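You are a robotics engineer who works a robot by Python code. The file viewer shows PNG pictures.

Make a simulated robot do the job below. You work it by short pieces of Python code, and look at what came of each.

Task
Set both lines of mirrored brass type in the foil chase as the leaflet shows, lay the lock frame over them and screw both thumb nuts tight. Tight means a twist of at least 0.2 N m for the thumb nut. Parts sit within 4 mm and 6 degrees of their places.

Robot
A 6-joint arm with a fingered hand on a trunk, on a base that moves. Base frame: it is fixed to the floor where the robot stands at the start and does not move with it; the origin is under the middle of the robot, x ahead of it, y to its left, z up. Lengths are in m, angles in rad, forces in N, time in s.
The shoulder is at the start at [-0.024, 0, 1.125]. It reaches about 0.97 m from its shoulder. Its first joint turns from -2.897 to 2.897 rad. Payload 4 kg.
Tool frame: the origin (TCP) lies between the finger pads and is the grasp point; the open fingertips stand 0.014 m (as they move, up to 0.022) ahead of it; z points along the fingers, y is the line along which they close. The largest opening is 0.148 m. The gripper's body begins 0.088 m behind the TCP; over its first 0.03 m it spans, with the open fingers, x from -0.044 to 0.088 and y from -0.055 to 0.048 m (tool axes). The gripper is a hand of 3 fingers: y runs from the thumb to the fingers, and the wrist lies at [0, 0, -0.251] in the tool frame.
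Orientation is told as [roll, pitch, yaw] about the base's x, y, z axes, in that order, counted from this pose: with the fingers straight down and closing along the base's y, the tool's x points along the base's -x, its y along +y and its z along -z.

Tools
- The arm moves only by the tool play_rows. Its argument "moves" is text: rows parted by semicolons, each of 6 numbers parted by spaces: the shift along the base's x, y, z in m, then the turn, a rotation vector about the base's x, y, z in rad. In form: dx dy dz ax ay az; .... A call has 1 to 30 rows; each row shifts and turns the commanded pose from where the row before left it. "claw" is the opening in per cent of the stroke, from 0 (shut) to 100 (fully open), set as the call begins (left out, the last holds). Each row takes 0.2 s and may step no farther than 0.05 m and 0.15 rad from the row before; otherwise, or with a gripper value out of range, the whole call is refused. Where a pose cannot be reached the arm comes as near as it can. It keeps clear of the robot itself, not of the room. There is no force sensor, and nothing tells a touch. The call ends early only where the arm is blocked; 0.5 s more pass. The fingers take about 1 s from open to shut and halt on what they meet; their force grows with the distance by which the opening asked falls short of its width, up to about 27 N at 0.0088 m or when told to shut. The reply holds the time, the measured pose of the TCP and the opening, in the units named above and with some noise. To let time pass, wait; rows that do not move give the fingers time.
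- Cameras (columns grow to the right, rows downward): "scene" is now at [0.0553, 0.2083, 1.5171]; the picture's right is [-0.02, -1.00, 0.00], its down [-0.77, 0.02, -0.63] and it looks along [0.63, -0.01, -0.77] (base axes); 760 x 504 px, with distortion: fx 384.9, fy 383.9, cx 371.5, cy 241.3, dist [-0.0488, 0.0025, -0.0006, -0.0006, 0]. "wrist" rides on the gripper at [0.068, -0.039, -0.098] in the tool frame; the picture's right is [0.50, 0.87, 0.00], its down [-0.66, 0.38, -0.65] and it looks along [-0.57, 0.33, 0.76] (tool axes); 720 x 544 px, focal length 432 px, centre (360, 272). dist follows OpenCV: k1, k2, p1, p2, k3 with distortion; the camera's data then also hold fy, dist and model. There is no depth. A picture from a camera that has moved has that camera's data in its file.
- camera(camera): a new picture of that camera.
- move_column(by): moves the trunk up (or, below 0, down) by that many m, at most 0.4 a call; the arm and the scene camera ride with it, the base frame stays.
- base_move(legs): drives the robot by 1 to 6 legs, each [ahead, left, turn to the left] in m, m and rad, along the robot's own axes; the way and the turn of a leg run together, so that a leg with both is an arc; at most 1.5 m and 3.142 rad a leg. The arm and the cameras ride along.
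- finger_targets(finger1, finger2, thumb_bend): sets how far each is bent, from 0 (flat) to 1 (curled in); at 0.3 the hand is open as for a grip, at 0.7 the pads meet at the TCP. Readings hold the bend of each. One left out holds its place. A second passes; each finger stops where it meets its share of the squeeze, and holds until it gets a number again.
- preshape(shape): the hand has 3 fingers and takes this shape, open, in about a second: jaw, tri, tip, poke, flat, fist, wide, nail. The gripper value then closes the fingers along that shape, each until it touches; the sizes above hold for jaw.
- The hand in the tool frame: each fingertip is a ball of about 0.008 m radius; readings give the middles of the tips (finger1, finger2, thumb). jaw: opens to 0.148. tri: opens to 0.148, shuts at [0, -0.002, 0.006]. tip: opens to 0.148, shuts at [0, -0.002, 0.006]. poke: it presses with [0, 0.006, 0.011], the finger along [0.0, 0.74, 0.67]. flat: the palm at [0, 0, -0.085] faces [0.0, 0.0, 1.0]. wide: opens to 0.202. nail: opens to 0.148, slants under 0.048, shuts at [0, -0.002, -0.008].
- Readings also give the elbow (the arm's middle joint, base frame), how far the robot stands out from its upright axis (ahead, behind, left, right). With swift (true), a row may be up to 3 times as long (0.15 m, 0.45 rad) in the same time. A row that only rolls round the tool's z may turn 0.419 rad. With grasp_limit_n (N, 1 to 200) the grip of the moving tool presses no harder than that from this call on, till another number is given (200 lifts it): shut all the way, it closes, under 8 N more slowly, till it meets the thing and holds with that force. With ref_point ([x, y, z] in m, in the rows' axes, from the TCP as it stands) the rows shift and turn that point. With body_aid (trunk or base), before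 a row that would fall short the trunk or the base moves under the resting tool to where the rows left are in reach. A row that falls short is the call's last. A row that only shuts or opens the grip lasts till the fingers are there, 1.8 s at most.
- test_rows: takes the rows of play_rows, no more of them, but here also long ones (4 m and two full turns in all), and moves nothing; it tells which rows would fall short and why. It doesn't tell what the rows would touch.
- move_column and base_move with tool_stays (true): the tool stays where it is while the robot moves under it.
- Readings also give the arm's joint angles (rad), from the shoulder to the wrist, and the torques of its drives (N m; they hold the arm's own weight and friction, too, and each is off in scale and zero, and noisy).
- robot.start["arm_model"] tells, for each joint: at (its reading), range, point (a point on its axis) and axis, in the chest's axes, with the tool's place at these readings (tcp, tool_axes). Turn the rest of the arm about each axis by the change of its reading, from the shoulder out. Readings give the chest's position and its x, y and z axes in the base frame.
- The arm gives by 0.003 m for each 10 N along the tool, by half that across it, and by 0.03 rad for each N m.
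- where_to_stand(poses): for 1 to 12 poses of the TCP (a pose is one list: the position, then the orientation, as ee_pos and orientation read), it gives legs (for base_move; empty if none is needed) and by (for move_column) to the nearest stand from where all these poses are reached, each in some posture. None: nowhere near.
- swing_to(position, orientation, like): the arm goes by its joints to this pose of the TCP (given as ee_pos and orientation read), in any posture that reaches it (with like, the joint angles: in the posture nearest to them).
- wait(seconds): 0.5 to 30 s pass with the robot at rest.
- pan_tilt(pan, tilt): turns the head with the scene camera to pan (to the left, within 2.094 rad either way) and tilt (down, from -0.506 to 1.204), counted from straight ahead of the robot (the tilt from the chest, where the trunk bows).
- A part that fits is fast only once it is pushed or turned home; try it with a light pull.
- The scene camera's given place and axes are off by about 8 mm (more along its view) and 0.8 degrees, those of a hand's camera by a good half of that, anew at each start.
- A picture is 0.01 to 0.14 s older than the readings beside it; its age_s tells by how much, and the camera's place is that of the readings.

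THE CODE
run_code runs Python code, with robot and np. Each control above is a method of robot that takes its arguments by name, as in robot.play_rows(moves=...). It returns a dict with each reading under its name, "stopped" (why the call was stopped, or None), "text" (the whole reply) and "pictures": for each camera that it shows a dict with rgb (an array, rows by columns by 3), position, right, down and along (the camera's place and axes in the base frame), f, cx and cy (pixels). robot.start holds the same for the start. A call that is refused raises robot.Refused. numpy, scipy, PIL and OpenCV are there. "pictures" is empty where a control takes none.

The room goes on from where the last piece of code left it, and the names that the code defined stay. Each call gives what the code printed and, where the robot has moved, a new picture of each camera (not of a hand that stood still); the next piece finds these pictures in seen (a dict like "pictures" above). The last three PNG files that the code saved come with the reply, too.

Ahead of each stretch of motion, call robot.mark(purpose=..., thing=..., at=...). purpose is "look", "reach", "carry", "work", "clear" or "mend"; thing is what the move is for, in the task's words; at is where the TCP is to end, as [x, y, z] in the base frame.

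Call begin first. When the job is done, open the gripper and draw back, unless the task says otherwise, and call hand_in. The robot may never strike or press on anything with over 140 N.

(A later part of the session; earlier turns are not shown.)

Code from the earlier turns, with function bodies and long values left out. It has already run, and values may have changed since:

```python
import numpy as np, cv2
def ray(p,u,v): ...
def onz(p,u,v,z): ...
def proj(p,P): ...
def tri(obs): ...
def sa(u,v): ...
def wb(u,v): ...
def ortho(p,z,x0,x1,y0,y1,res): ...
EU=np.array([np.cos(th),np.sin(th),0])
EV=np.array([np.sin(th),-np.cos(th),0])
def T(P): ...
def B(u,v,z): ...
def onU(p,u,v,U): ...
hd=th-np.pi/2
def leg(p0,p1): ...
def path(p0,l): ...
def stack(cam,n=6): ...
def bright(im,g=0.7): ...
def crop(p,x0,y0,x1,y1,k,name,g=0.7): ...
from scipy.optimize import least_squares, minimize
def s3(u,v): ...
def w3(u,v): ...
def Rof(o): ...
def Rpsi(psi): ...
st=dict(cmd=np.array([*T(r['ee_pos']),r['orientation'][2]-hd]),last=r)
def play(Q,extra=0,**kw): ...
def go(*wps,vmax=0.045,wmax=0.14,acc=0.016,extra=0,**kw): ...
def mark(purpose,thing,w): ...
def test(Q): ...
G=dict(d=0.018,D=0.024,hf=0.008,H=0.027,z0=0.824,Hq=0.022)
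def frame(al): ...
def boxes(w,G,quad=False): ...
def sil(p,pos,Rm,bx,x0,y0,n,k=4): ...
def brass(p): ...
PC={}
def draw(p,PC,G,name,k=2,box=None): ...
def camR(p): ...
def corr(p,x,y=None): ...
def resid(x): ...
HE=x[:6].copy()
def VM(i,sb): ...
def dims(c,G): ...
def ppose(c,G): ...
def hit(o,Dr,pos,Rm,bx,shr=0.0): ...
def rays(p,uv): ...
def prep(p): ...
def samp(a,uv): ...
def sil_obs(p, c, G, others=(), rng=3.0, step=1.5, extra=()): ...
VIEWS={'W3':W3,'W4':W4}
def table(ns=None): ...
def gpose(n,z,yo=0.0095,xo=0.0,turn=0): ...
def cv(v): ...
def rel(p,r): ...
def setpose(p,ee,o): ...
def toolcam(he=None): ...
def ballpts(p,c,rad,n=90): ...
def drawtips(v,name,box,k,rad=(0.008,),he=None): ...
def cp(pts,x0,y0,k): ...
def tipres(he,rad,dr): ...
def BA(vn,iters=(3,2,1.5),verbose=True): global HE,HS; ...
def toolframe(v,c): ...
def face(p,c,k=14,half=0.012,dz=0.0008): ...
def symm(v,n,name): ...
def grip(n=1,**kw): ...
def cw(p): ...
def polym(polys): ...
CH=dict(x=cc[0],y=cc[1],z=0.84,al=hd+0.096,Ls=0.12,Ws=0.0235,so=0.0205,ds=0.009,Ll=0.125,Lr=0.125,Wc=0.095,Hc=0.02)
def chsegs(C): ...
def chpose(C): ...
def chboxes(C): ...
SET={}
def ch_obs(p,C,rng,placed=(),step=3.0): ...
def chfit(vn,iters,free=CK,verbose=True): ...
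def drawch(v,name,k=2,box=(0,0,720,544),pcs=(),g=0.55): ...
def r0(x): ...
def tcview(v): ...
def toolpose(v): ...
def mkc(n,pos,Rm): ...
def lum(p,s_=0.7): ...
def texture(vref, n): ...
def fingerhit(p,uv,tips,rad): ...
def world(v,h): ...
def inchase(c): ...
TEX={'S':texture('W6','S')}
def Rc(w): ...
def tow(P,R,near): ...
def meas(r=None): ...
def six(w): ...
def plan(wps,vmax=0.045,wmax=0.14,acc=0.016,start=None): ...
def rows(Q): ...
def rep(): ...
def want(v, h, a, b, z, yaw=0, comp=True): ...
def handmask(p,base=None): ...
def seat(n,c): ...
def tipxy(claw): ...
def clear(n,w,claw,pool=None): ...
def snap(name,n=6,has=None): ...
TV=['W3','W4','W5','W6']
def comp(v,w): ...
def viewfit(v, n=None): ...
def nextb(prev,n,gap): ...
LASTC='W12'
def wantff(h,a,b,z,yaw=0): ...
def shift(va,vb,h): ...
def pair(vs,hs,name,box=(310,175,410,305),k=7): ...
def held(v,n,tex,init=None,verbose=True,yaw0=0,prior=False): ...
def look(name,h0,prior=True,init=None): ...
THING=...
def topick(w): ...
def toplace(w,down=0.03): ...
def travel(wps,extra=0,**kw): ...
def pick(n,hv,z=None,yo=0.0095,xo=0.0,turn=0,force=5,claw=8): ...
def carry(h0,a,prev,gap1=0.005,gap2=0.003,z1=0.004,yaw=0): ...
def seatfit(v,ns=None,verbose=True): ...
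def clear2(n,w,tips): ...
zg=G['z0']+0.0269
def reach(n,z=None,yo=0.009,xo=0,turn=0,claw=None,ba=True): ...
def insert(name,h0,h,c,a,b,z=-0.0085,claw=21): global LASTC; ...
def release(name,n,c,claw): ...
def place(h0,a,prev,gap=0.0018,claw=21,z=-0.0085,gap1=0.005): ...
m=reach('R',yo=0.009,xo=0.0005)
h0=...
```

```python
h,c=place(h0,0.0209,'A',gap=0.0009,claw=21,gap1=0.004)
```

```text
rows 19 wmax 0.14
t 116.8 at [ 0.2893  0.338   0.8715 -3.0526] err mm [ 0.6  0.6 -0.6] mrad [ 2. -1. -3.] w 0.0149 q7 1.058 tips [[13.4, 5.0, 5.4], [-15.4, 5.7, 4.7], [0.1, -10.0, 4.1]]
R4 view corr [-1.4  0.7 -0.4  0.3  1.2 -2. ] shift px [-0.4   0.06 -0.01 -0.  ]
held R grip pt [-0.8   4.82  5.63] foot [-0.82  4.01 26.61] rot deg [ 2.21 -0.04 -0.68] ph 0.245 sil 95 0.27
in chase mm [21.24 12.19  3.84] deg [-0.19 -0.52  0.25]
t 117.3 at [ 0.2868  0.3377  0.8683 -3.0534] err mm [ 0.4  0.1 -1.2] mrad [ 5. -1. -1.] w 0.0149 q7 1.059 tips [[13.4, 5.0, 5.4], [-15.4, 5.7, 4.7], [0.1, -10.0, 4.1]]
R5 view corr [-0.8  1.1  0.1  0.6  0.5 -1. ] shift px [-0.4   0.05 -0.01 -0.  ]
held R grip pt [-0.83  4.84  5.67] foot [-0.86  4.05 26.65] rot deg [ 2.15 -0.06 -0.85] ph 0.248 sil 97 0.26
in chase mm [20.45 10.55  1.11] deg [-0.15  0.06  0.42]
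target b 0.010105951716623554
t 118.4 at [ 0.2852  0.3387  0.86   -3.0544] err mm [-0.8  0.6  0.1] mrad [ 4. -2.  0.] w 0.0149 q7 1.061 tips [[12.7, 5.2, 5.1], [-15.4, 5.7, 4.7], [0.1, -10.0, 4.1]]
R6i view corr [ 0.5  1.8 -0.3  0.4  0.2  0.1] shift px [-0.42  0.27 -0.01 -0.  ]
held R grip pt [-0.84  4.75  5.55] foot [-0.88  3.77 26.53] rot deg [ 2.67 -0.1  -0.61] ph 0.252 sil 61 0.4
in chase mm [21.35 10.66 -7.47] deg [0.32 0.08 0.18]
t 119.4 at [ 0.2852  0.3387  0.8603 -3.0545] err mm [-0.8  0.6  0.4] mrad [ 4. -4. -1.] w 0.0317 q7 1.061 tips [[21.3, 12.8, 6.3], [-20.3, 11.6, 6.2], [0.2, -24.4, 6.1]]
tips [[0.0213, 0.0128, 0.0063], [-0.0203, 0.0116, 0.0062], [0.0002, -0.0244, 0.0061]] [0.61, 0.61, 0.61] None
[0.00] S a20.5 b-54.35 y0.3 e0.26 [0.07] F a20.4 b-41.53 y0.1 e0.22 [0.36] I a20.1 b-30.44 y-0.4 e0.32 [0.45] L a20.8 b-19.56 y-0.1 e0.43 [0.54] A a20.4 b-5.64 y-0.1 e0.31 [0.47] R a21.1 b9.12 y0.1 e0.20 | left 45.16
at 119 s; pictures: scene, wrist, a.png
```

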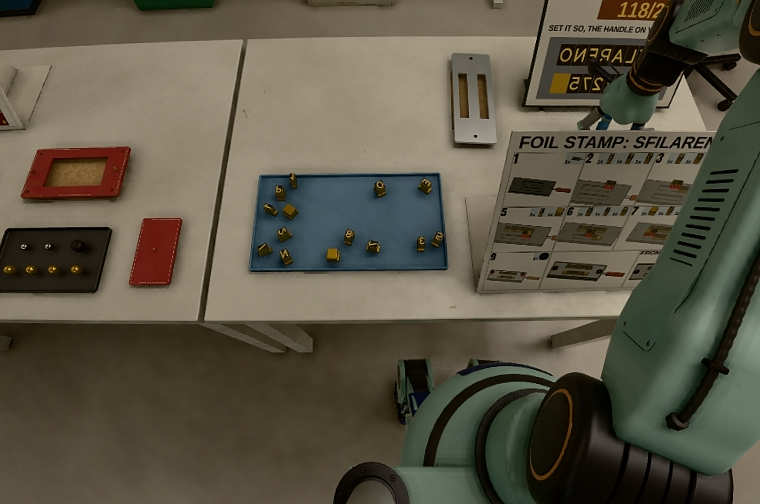

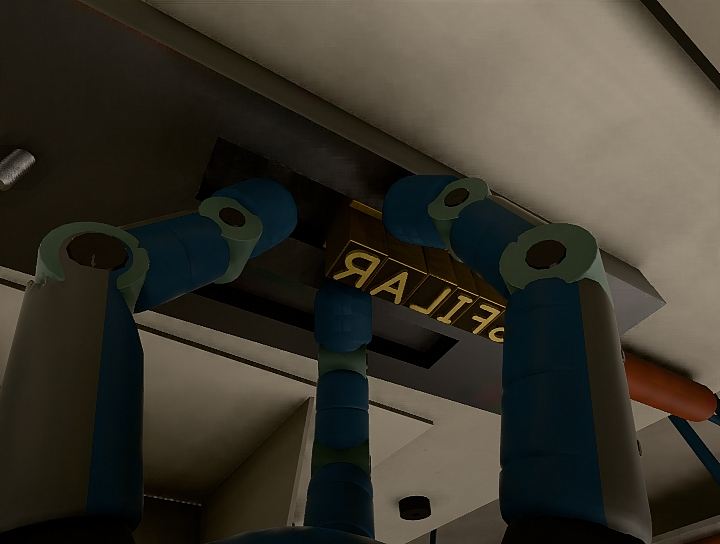

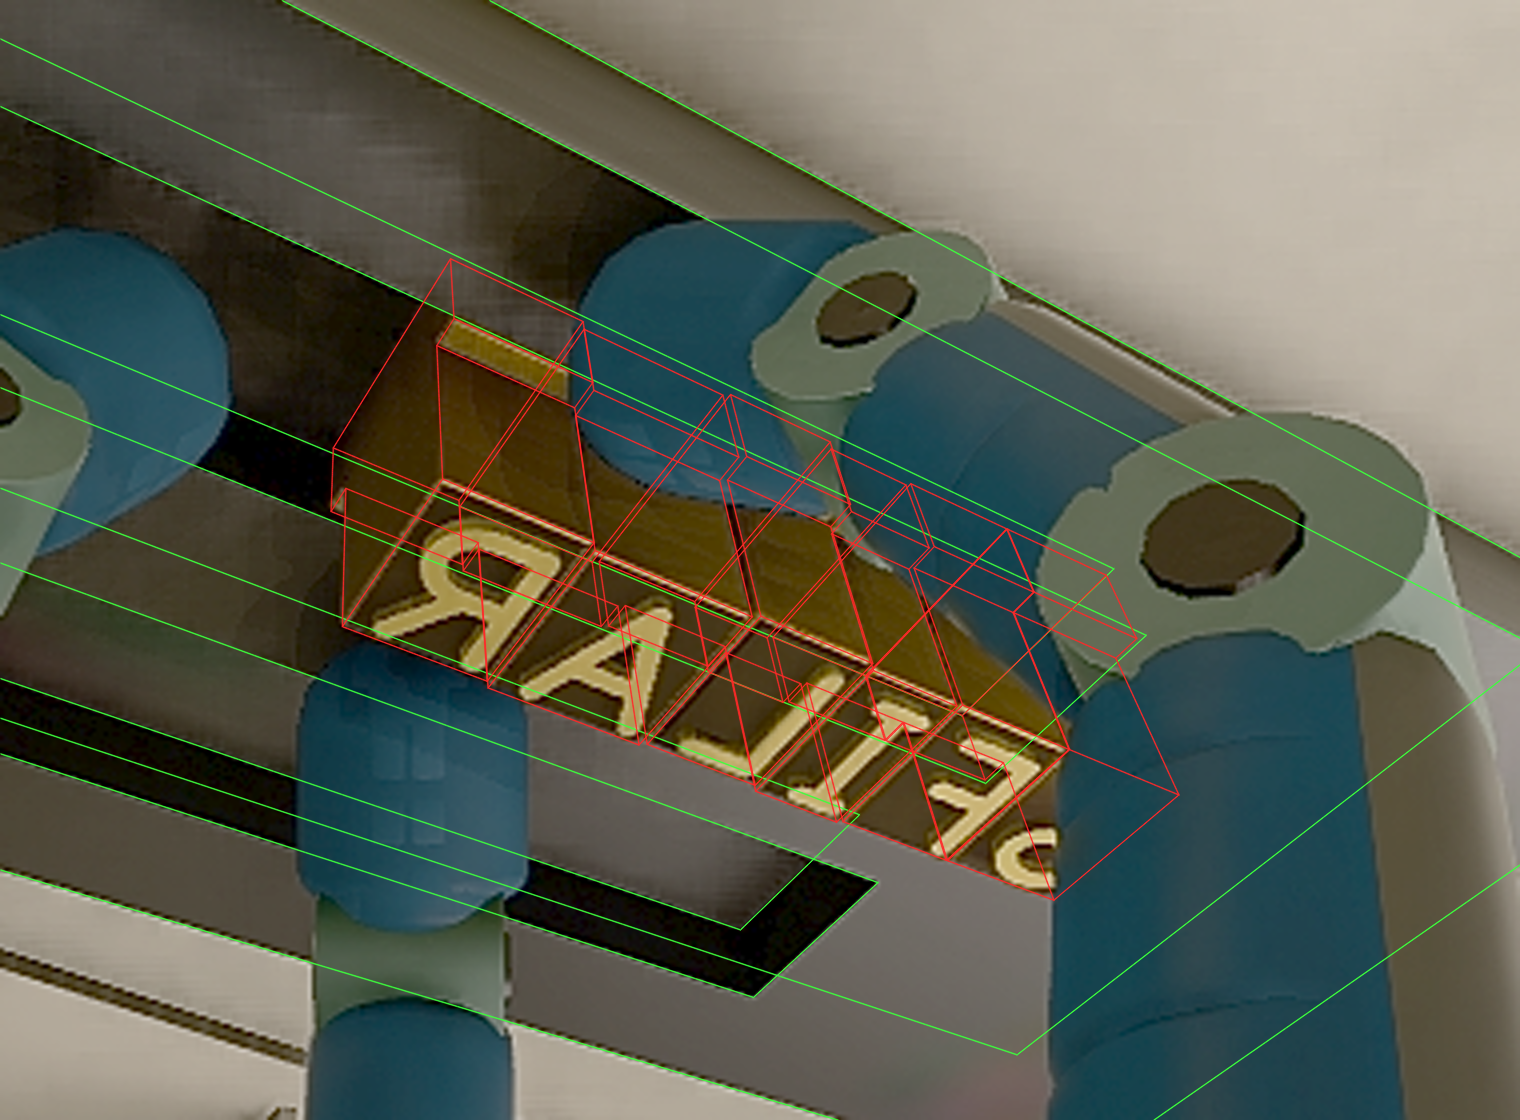

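```python
m=reach('E')
if m>1.2: h0=pick('E','E1',yo=0.009)
```

```text
rows 17 wmax 0.14
t 123.3 at [ 0.6454  0.2258  0.8751 -2.2074] err mm [-0.1  0.9 -0. ] mrad [-3. -4.  3.] w 0.0318 q7 0.99 tips [[19.7, 11.8, 6.3], [-20.3, 11.6, 6.2], [0.2, -24.4, 6.1]]
E1 corr [ 0.   1.5 -0.6  0.   0.  -0.7] E n 124 mad 0.35 in tool [-0.1  9.5 50.4] yaw -0.2
E      [0.64   0.2326] al 52.9 w 12.84
[ 0.0052 -0.0005 -0.0078  0.0023  0.006   0.0036] 0.8242290782308739
['2.7 E', '3.3 E', '18.7 E']
t 124.3 at [ 0.6449  0.2263  0.8499 -2.2154] err mm [-0.1  1.  -1.8] mrad [-0. -0. -1.] w 0.0318 q7 0.99 tips [[19.7, 11.8, 6.3], [-20.3, 11.6, 6.2], [0.2, -24.4, 6.1]]
E2 corr [ 0.3  0.5  1.   0.2 -0.5 -1.8] E n 145 mad 0.35 in tool [-0.4  8.6 26.7] yaw 0.0
t 129.4 at [ 0.645   0.2262  0.8499 -2.2134] err mm [ 0.   0.9 -1.8] mrad [ 2. -0. -1.] w 0.0162 q7 0.99 tips [[15.0, 5.8, 5.1], [-14.5, 5.6, 5.0], [0.1, -9.3, 3.5]]
tips [[0.015, 0.0058, 0.0051], [-0.0145, 0.0056, 0.005], [0.0001, -0.0093, 0.0035]] [0.66, 0.66, 0.67] None
held E grip pt [0.1  5.33 4.02] foot [ 0.09  4.55 25.01] rot deg [ 2.13 -0.04  1.59] ph 0.132 sil 129 0.23
at 129 s; pictures: scene, wrist, a.png
```

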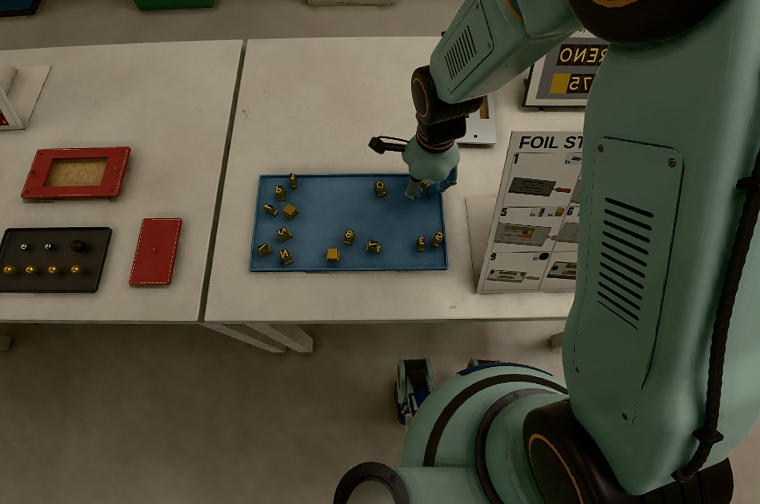

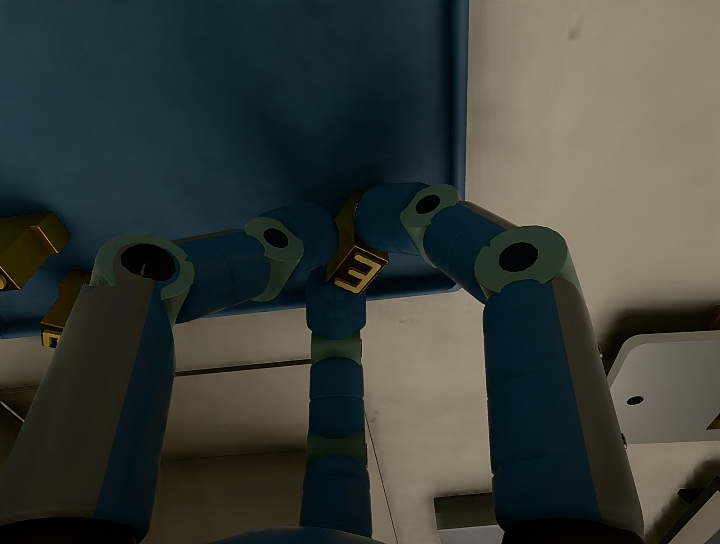

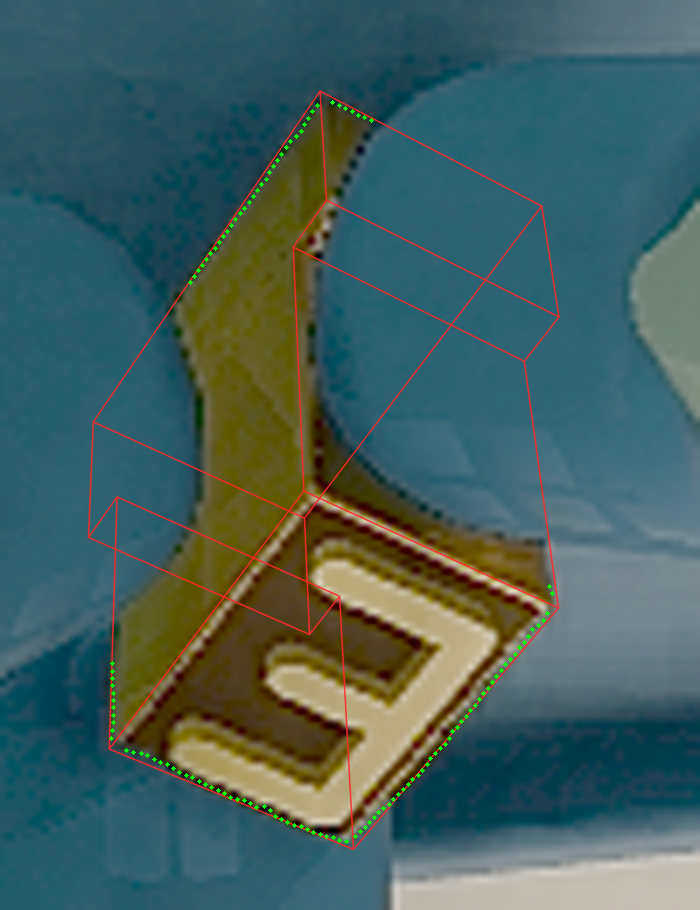

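```python
def refit(n,vs):
    c=PC[n]
    for rng in(2.5,1.5,1.5):
        obs=[(cv(v),sil_obs(cv(v),c,G,[PC[k] for k in VIEWS[v]['has'] if k!=n],rng,step=1.0)) for v in vs]; obs=[(p,o) for p,o in obs if o is not None]
        def res(x):
            out=[]
            for k,(p,o) in enumerate(obs):
                d=dict(c,x=x[0]+(x[4] if k else 0),y=x[1]+(x[5] if k else 0),al=x[2],w=x[3]); pos,Rm=ppose(d,G); out.append(((proj(p,(o[0]@dims(d,G))@Rm.T+pos)-o[2])*o[1]).sum(1)+G['bias'])
            e=np.concatenate(out)/0.35; return np.r_[np.sign(e)*np.sqrt(2*np.log1p(e*e/2)),x[4:]/0.0003]
        so=least_squares(res,[c['x'],c['y'],c['al'],c['w'],0,0],x_scale=[1e-3,1e-3,.03,1e-3,1e-3,1e-3]); c.update(zip(('x','y','al','w'),so.x))
    print('refit',n,'al %.1f w %.2f'%(np.degrees(c['al']-hd),c['w']*1000),'mad %.2f'%(np.median(np.abs(so.fun))*0.35))
refit('E',['E2','E1']); TEX['E']=texture('E2','E'); h0=held('E3','E',TEX['E']); pair(['E3'],[h0],'a.png')
draw(cv('E2'),{'E':PC['E']},G,'b.png',7,(310,175,410,305))
```

```text
refit E al 52.0 w 12.93 mad 0.20
held E grip pt [-0.    5.43  4.22] foot [-0.09  4.58 25.2 ] rot deg [ 2.31 -0.29  2.34] ph 0.129 sil 130 0.2
at 129 s; pictures: a.png, b.png
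```

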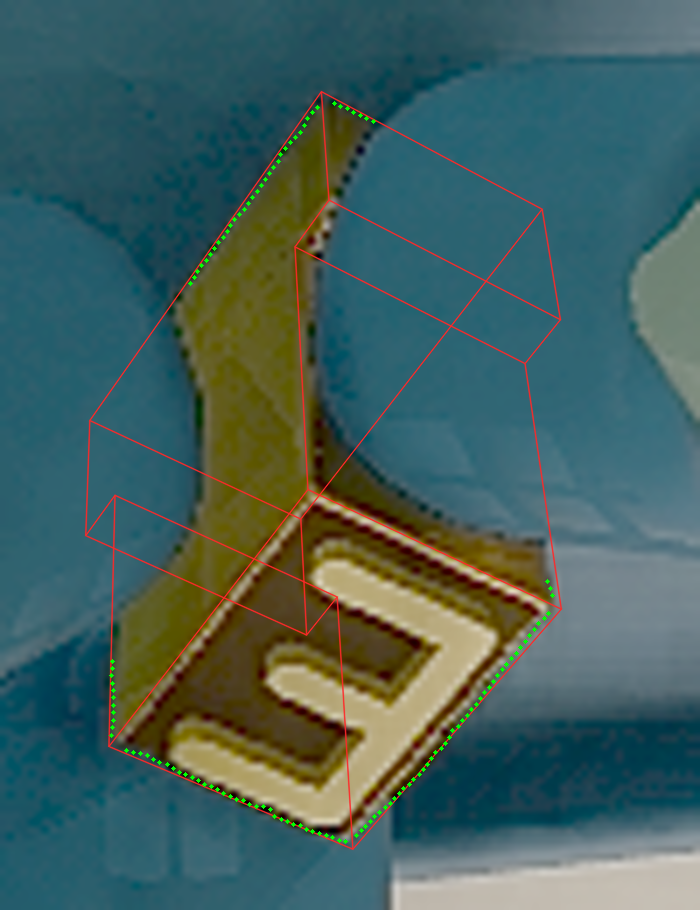

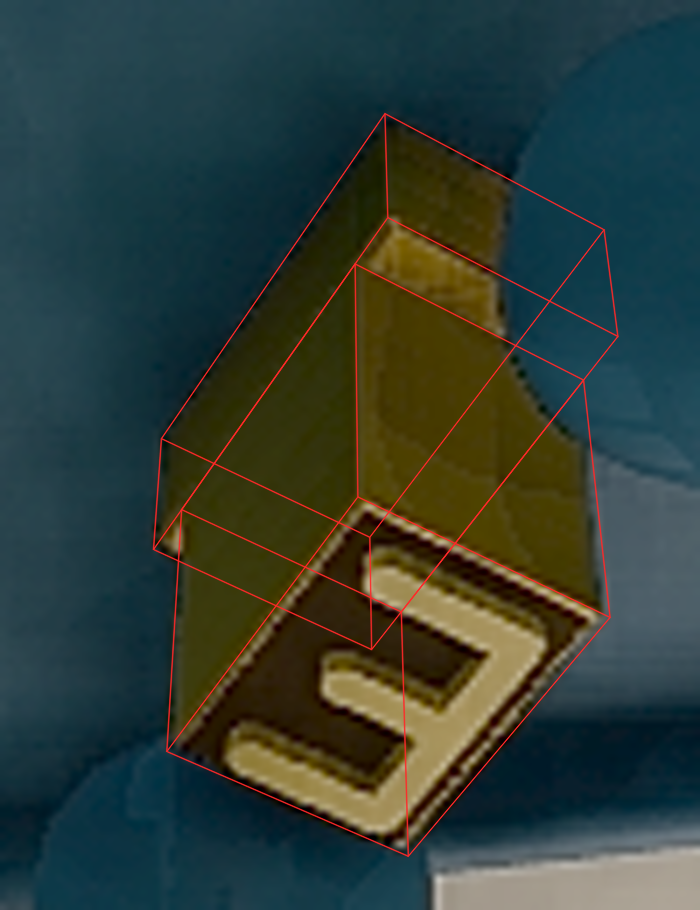

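```python
def pick(n,hv,z=None,yo=0.009,xo=0.0,turn=0,force=5,claw=8):
    w=comp(hv,gpose(n,z or zg,yo,xo,turn)); go(w,acc=0.012)
    snap(n+'2'); viewfit(n+'2',n); refit(n,[n+'2',hv]); TEX[n]=texture(n+'2',n)
    a,b=toolframe(n+'2',PC[n])
    if abs(a[0]-xo)>0.0015 or abs(a[1]-yo)>0.0018: print('OFF'); return None
    grip(claw=claw,grasp_limit_n=force)
    snap(n+'3'); h=held(n+'3',n,TEX[n],yaw0=turn); pair([n+'3'],[h],'a.png'); return h
h,c=place(h0,0.0209,'R',gap=0.0006,claw=20,gap1=0.004,z=-0.0078)
```

```text
rows 17 wmax 0.14
t 133.2 at [ 0.3016  0.3368  0.8695 -3.0034] err mm [-0.6  1.9 -0.5] mrad [ 5.  2. -1.] w 0.0161 q7 1.031 tips [[15.0, 5.8, 5.1], [-14.5, 5.6, 5.0], [0.1, -9.3, 3.5]]
E4 view corr [-0.8  2.2 -1.2  0.7  0.5 -2.9] shift px [-0.1  -0.45  0.   -0.01]
held E grip pt [0.05 5.37 4.35] foot [-0.06  4.52 25.33] rot deg [ 2.31 -0.34  2.38] ph 0.225 sil 80 0.19
in chase mm [21.04 25.55  2.38] deg [ 0.13  0.23 -0.06]
t 133.8 at [ 0.2994  0.3357  0.8679 -3.0036] err mm [-0.2  0.8 -0.9] mrad [ 4. -0. -4.] w 0.0161 q7 1.021 tips [[15.0, 5.8, 5.1], [-14.5, 5.6, 5.0], [0.1, -9.3, 3.5]]
E5 view corr [-0.4  0.9  0.1 -1.6  0.8 -2.3] shift px [-0.04 -0.45  0.   -0.01]
held E grip pt [0.06 5.37 4.34] foot [-0.05  4.55 25.32] rot deg [ 2.25 -0.35  2.42] ph 0.224 sil 92 0.21
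in chase mm [21.35 23.05  2.04] deg [-0.06 -0.32 -0.07]
target b 0.022905709942440258
t 135.0 at [ 0.2993  0.3349  0.8581 -3.0036] err mm [-0.1  0.4 -0.8] mrad [ 4. -0. -4.] w 0.0161 q7 1.021 tips [[15.0, 5.8, 5.1], [-14.5, 5.6, 5.0], [0.1, -9.3, 3.5]]
E6i view corr [-0.2  0.7 -0.5 -0.4  0.7 -2.6] shift px [-0.05 -0.5   0.   -0.  ]
held E grip pt [0.09 5.36 4.31] foot [-0.03  4.52 25.3 ] rot deg [ 2.27 -0.36  2.37] ph 0.212 sil 69 0.17
in chase mm [20.82 23.18 -8.3 ] deg [ 0.01 -0.26 -0.03]
t 135.9 at [ 0.2992  0.3348  0.8585 -3.0036] err mm [-0.2  0.4 -0.4] mrad [ 4. -0. -4.] w 0.0301 q7 1.021 tips [[19.1, 11.7, 6.1], [-20.1, 11.7, 6.2], [0.0, -22.6, 6.2]]
tips [[0.0191, 0.0117, 0.0061], [-0.0201, 0.0117, 0.0062], [0.0, -0.0226, 0.0062]] [0.62, 0.62, 0.62] None
[-0.00] S a20.5 b-54.35 y0.3 e0.26 [0.05] F a20.4 b-41.53 y0.1 e0.22 [0.22] I a20.2 b-30.57 y-0.2 e0.38 [0.45] L a20.8 b-19.68 y-0.1 e0.45 [0.54] A a20.4 b-5.75 y-0.0 e0.34 [0.38] R a21.1 b8.93 y-0.1 e0.24 [0.22] E a20.4 b22.34 y0.2 e0.21 | left 32.20
at 136 s; pictures: scene, wrist, a.png
```

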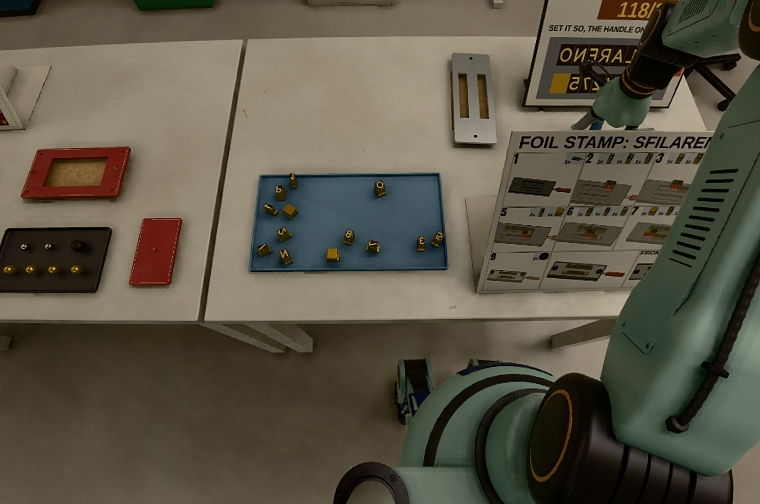

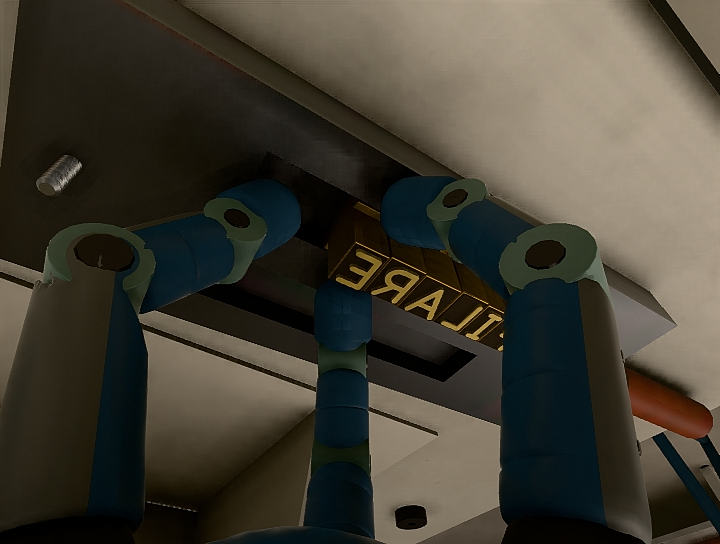

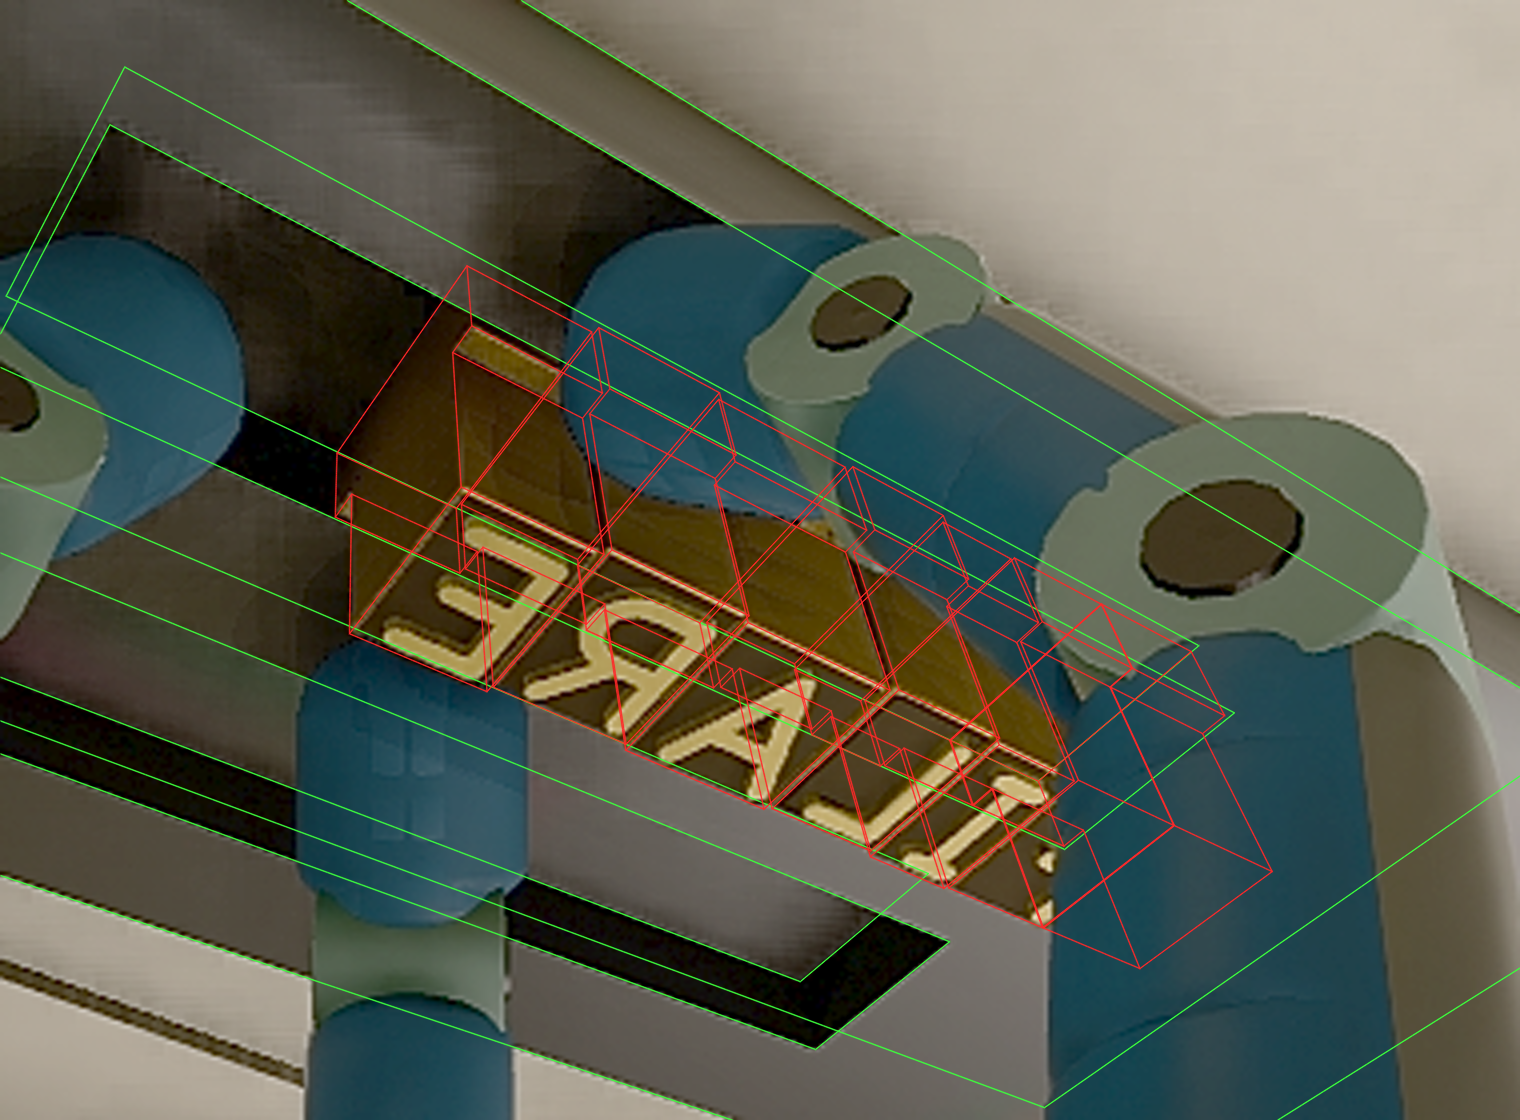

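```python
PC['N']['al']+=np.pi
m=reach('N')
if m>1.2: h0=pick('N','N1'); symm('N2','N','b.png')
```

```text
rows 30 wmax 0.14
t 142.4 at [0.8889 0.0898 0.8754 0.4828] err mm [ 0.6 -0.5  0.3] mrad [ 2. -1.  2.] w 0.0301 q7 -0.974 tips [[19.1, 11.7, 6.1], [-20.1, 11.7, 6.2], [0.0, -22.6, 6.2]]
N1 corr [ 0.1 -0.2  0.2  2.   0.1 -0.1] N n 123 mad 0.25 in tool [-0.2  8.4 51.4] yaw 0.1
N      [0.8963 0.0861] al 207.4 w 14.12
[ 0.0051 -0.0005 -0.0078  0.0024  0.0062  0.0036] 0.8241879574085552
['2.1 N', '3.1 N', '16.2 N']
t 143.3 at [0.8881 0.0911 0.8513 0.4758] err mm [0.4 0.4 0.6] mrad [-1. -0.  4.] w 0.0301 q7 -0.955 tips [[19.1, 11.7, 6.1], [-20.1, 11.7, 6.2], [0.0, -22.6, 6.2]]
N2 corr [-0.4 -0.1 -0.2  0.4 -0.3 -0.8] N n 126 mad 0.18 in tool [ 0.4  9.9 26.9] yaw -0.2
refit N al 207.4 w 14.32 mad 0.11
t 144.6 at [0.8882 0.091  0.8516 0.4758] err mm [0.4 0.3 0.9] mrad [-1. -0.  4.] w 0.0124 q7 -0.955 tips [[15.0, 6.9, 6.6], [-15.7, 8.3, 6.8], [-0.1, -14.4, 6.2]]
tips [[0.015, 0.0069, 0.0066], [-0.0157, 0.0083, 0.0068], [-0.0001, -0.0144, 0.0062]] [0.65, 0.65, 0.67] None
held N grip pt [-0.25  7.34  6.38] foot [-0.17  7.25 27.38] rot deg [0.25 0.24 0.04] ph 0.143 sil 186 0.17
at 145 s; pictures: scene, wrist, a.png, b.png
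```

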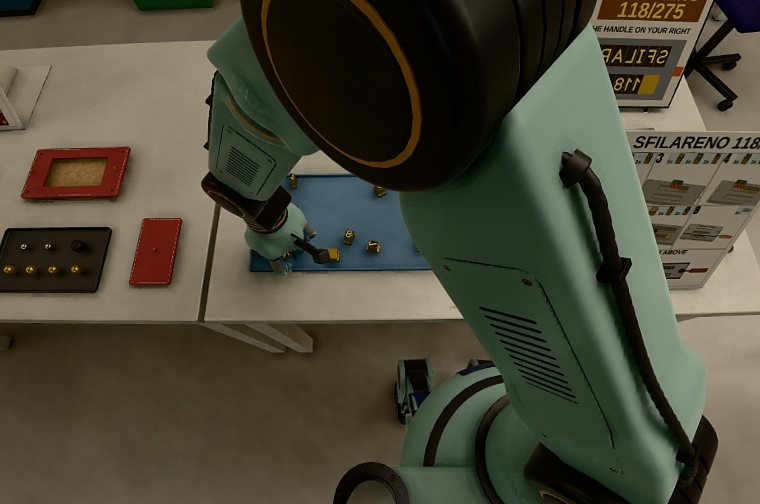

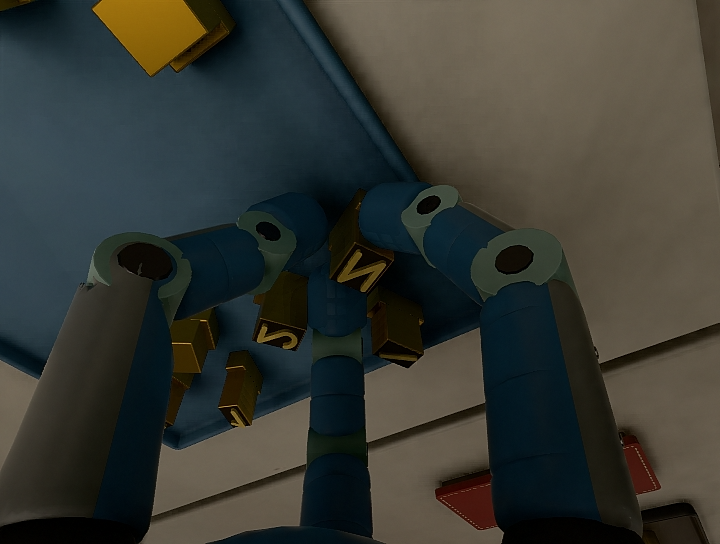

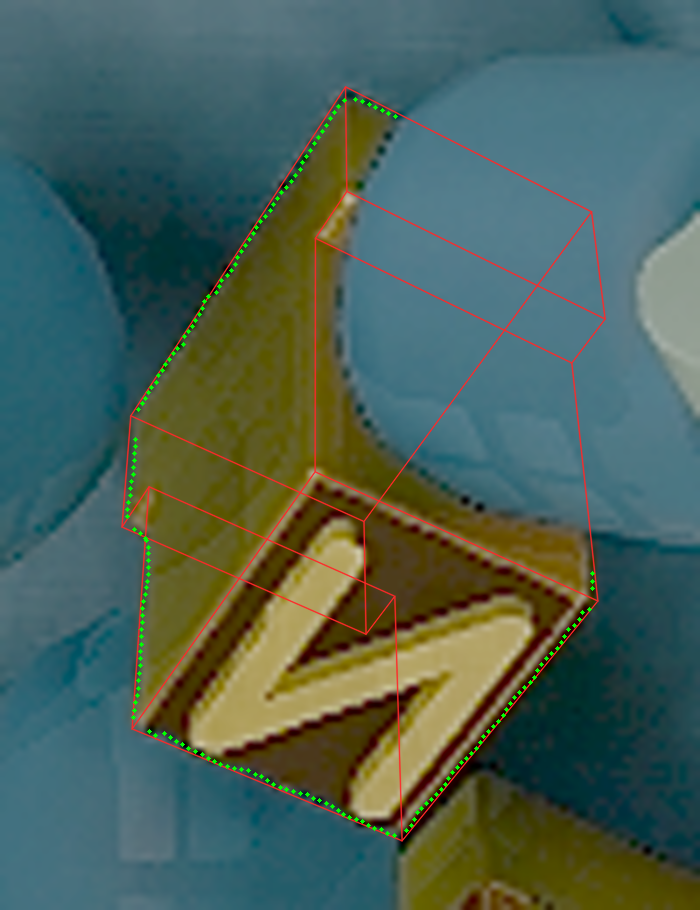

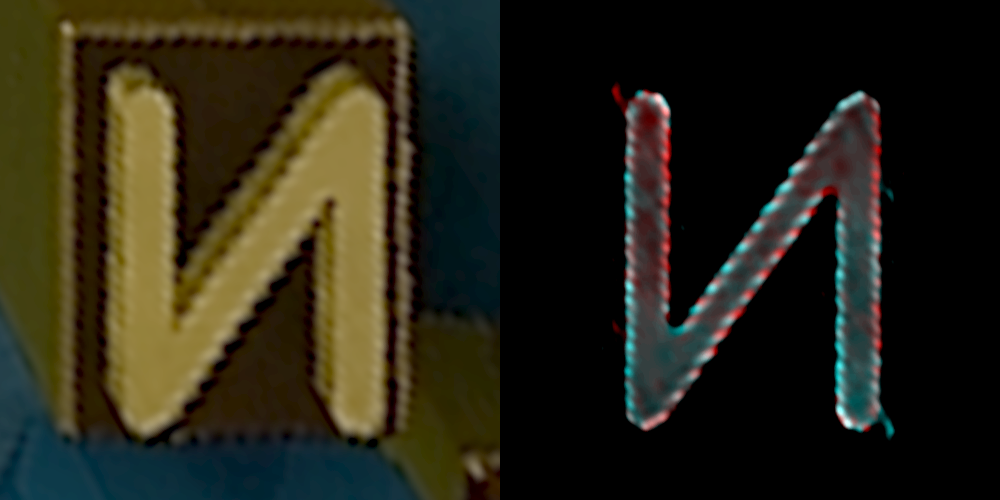

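```python
r=grip(claw=5,grasp_limit_n=5)
snap('N3'); h0=held('N3','N',TEX['N']); pair(['N3'],[h0],'a.png')
```

```text
t 145.4 at [0.8883 0.0911 0.8511 0.4758] err mm [0.6 0.4 0.4] mrad [-1. -0.  4.] w 0.011 q7 -0.955 tips [[14.5, 5.0, 5.9], [-13.6, 5.3, 5.7], [-0.2, -8.9, 3.7]]
tips [[0.0145, 0.005, 0.0059], [-0.0136, 0.0053, 0.0057], [-0.0002, -0.0089, 0.0037]] [0.66, 0.66, 0.68] None
held N grip pt [-0.42  5.51  5.76] foot [-0.45  5.05 26.75] rot deg [ 1.28 -0.05 -0.67] ph 0.158 sil 127 0.19
at 145 s; pictures: scene, wrist, a.png
```

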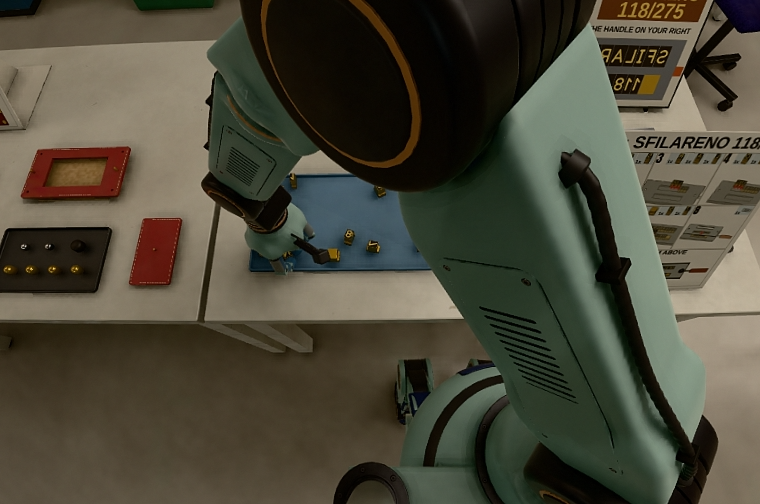

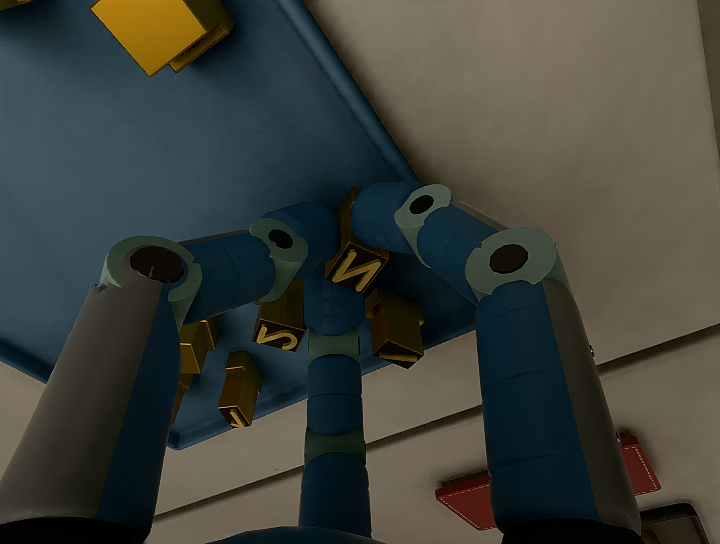

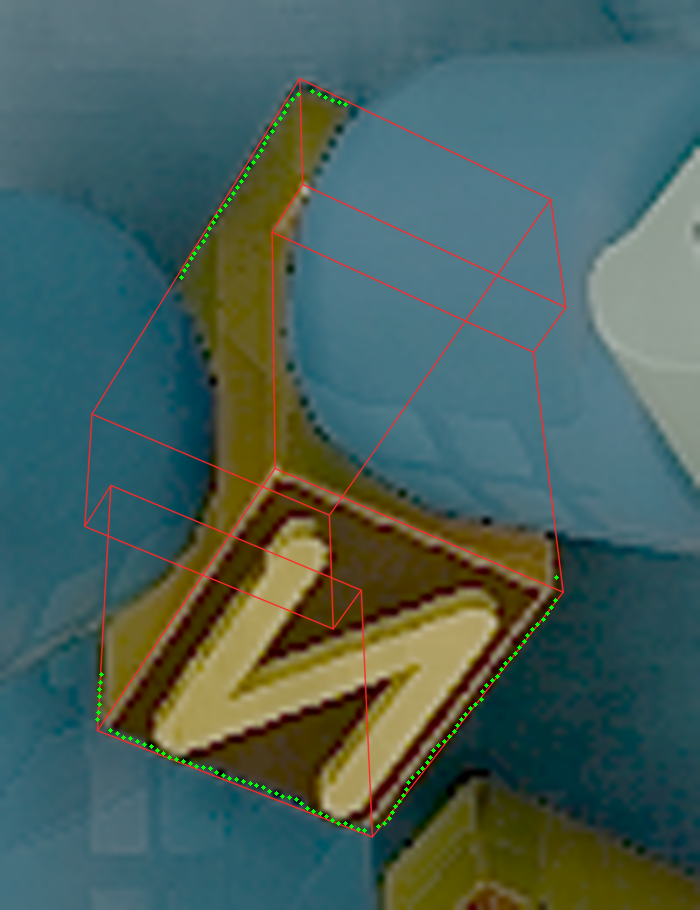

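```python
h,c=place(h0,0.0209,'E',gap=0.0005,claw=21,gap1=0.004,z=-0.0085)
```

```text
rows 29 wmax 0.15
t 151.8 at [ 0.3173  0.3346  0.8727 -3.0514] err mm [ 0.9  0.7 -0.1] mrad [ 8.  1. -0.] w 0.011 q7 1.089 tips [[14.5, 5.0, 5.9], [-14.9, 5.2, 5.2], [0.2, -7.2, 4.1]]
N4 view corr [-1.4  0.6 -0.3  0.8  0.6 -5.5] shift px [ 0.82  1.11 -0.03  0.01]
held N grip pt [-0.56  5.66  5.82] foot [-0.5   4.4  26.79] rot deg [ 3.46  0.18 -0.17] ph 0.396 sil 75 0.48
in chase mm [20.71 40.45  4.89] deg [ 2.14 -0.07 -0.4 ]
t 152.6 at [ 0.3133  0.3349  0.8684 -3.0565] err mm [ 0.   0.6 -0.5] mrad [-4. -2. -4.] w 0.0118 q7 1.134 tips [[14.5, 5.0, 5.9], [-14.9, 5.2, 5.2], [0.2, -7.2, 4.1]]
N5 view corr [-0.2  0.2 -0.2 -0.5  0.8 -1.4] shift px [ 1.02  1.3  -0.03  0.01]
held N grip pt [-0.58  5.7   5.82] foot [-0.5   4.3  26.77] rot deg [ 3.85  0.21 -0.24] ph 0.422 sil 87 0.38
in chase mm [21.72 36.49  0.9 ] deg [ 0.47 -0.38 -0.37]
target b 0.03643087370186601
NOT INSERTED
at 153 s; pictures: scene, wrist, a.png
```

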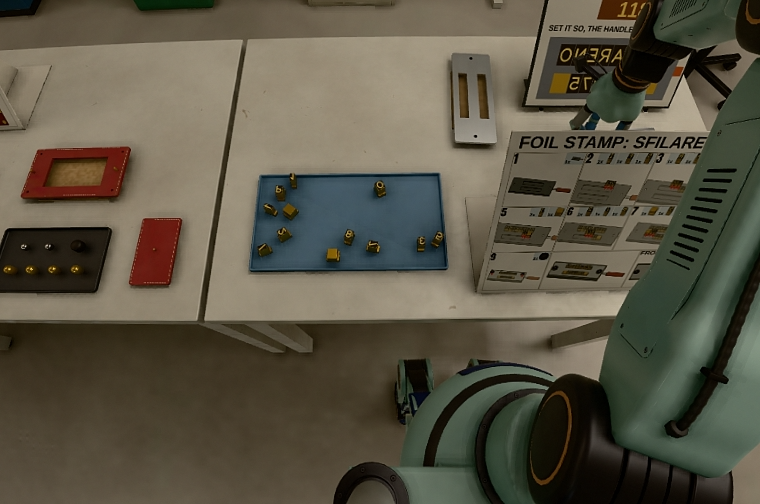

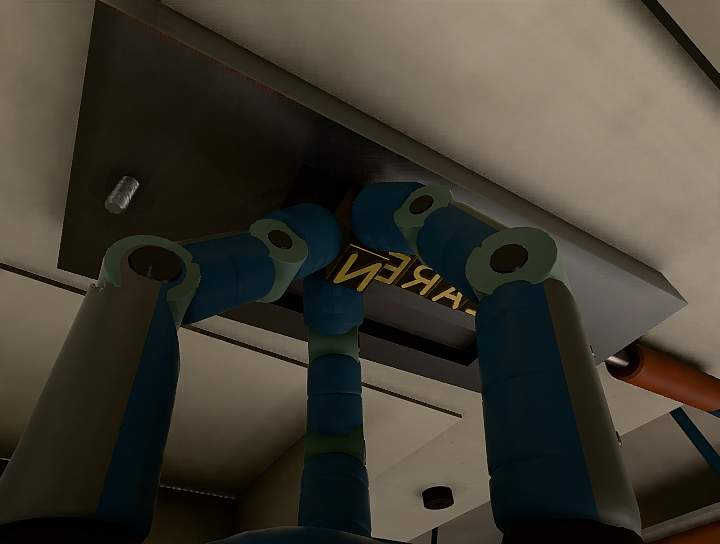

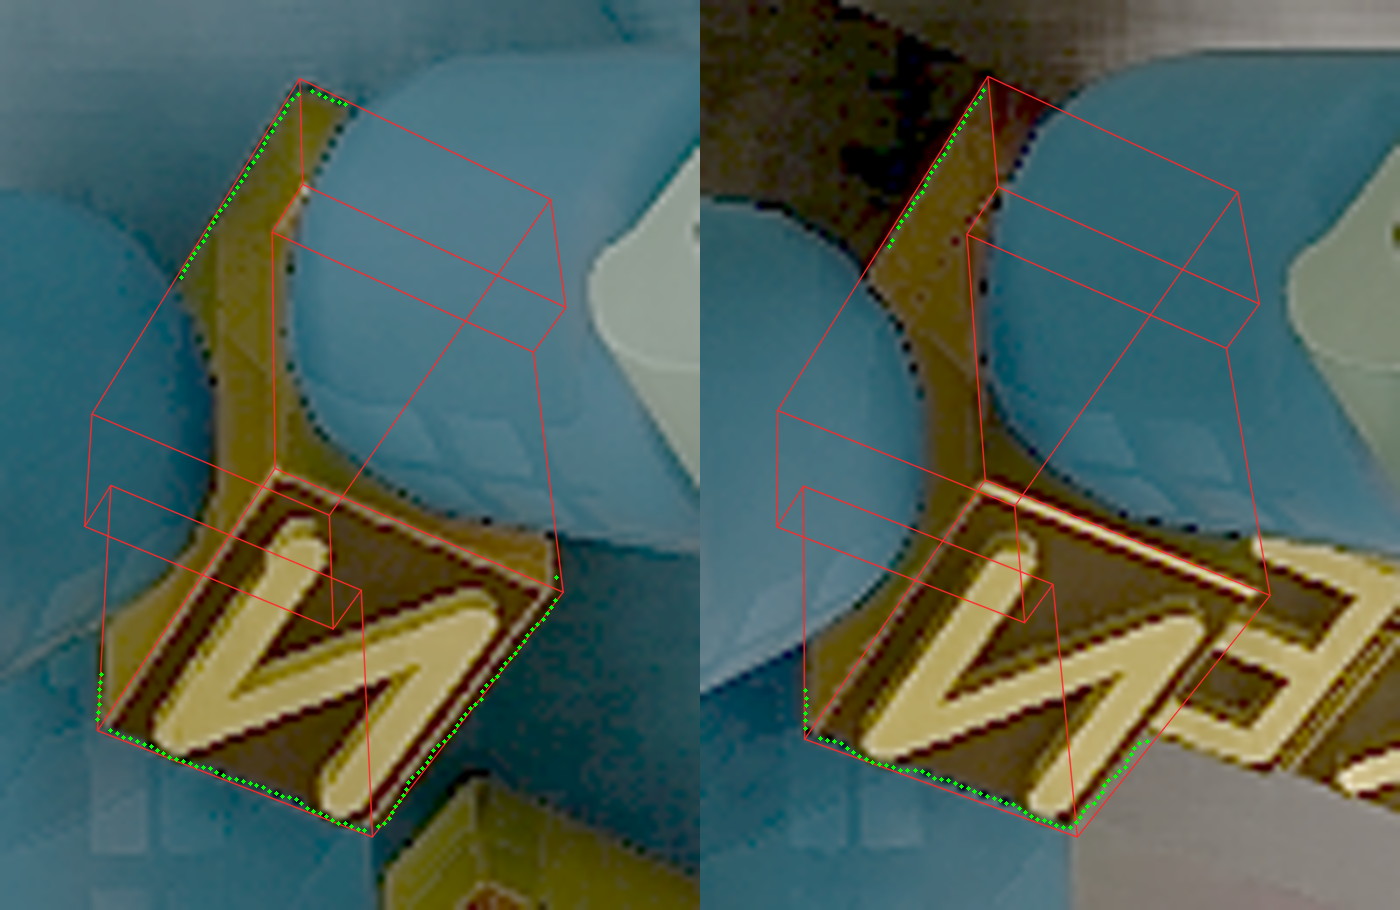

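```python
hf_=held('N5','N',TEX['N'],h['x']); print(inchase(world('N5',hf_)))
h2=held('N5','N',TEX['N'],h['x'],prior=True); h2=held('N5','N',TEX['N'],h2['x'],prior=True); print(inchase(world('N5',h2)))
pair(['N5','N5'],[hf_,h2],'a.png'); seatfit('N5',['E','R','A'])
```

```text
held N grip pt [-1.11  6.04  6.68] foot [-0.25  4.52 27.61] rot deg [ 4.13  2.37 -0.86] ph 0.362 sil 88 0.36
(array([0.022 , 0.0362, 0.0001]), array([ 0.013 , -0.0441,  0.0055]))
held N grip pt [-0.68  5.75  5.96] foot [-0.52  4.31 26.91] rot deg [ 3.95  0.44 -0.18] ph 0.409 sil 88 0.39
held N grip pt [-0.76  5.81  6.08] foot [-0.53  4.35 27.03] rot deg [ 3.98  0.63 -0.22] ph 0.399 sil 88 0.37
(array([0.0217, 0.0364, 0.0006]), array([ 0.0105, -0.014 , -0.0067]))
[-0.01] S a20.5 b-54.35 y0.3 e0.26 [0.04] F a20.4 b-41.53 y0.1 e0.22 [0.21] I a20.2 b-30.57 y-0.2 e0.38 [0.43] L a20.8 b-19.68 y-0.1 e0.45 [0.53] A a20.4 b-5.75 y-0.0 e0.34 [0.31] R a21.0 b8.86 y-0.0 e0.31 [0.31] E a20.4 b22.34 y0.2 e0.84 | left 32.23
at 153 s; pictures: a.png
```

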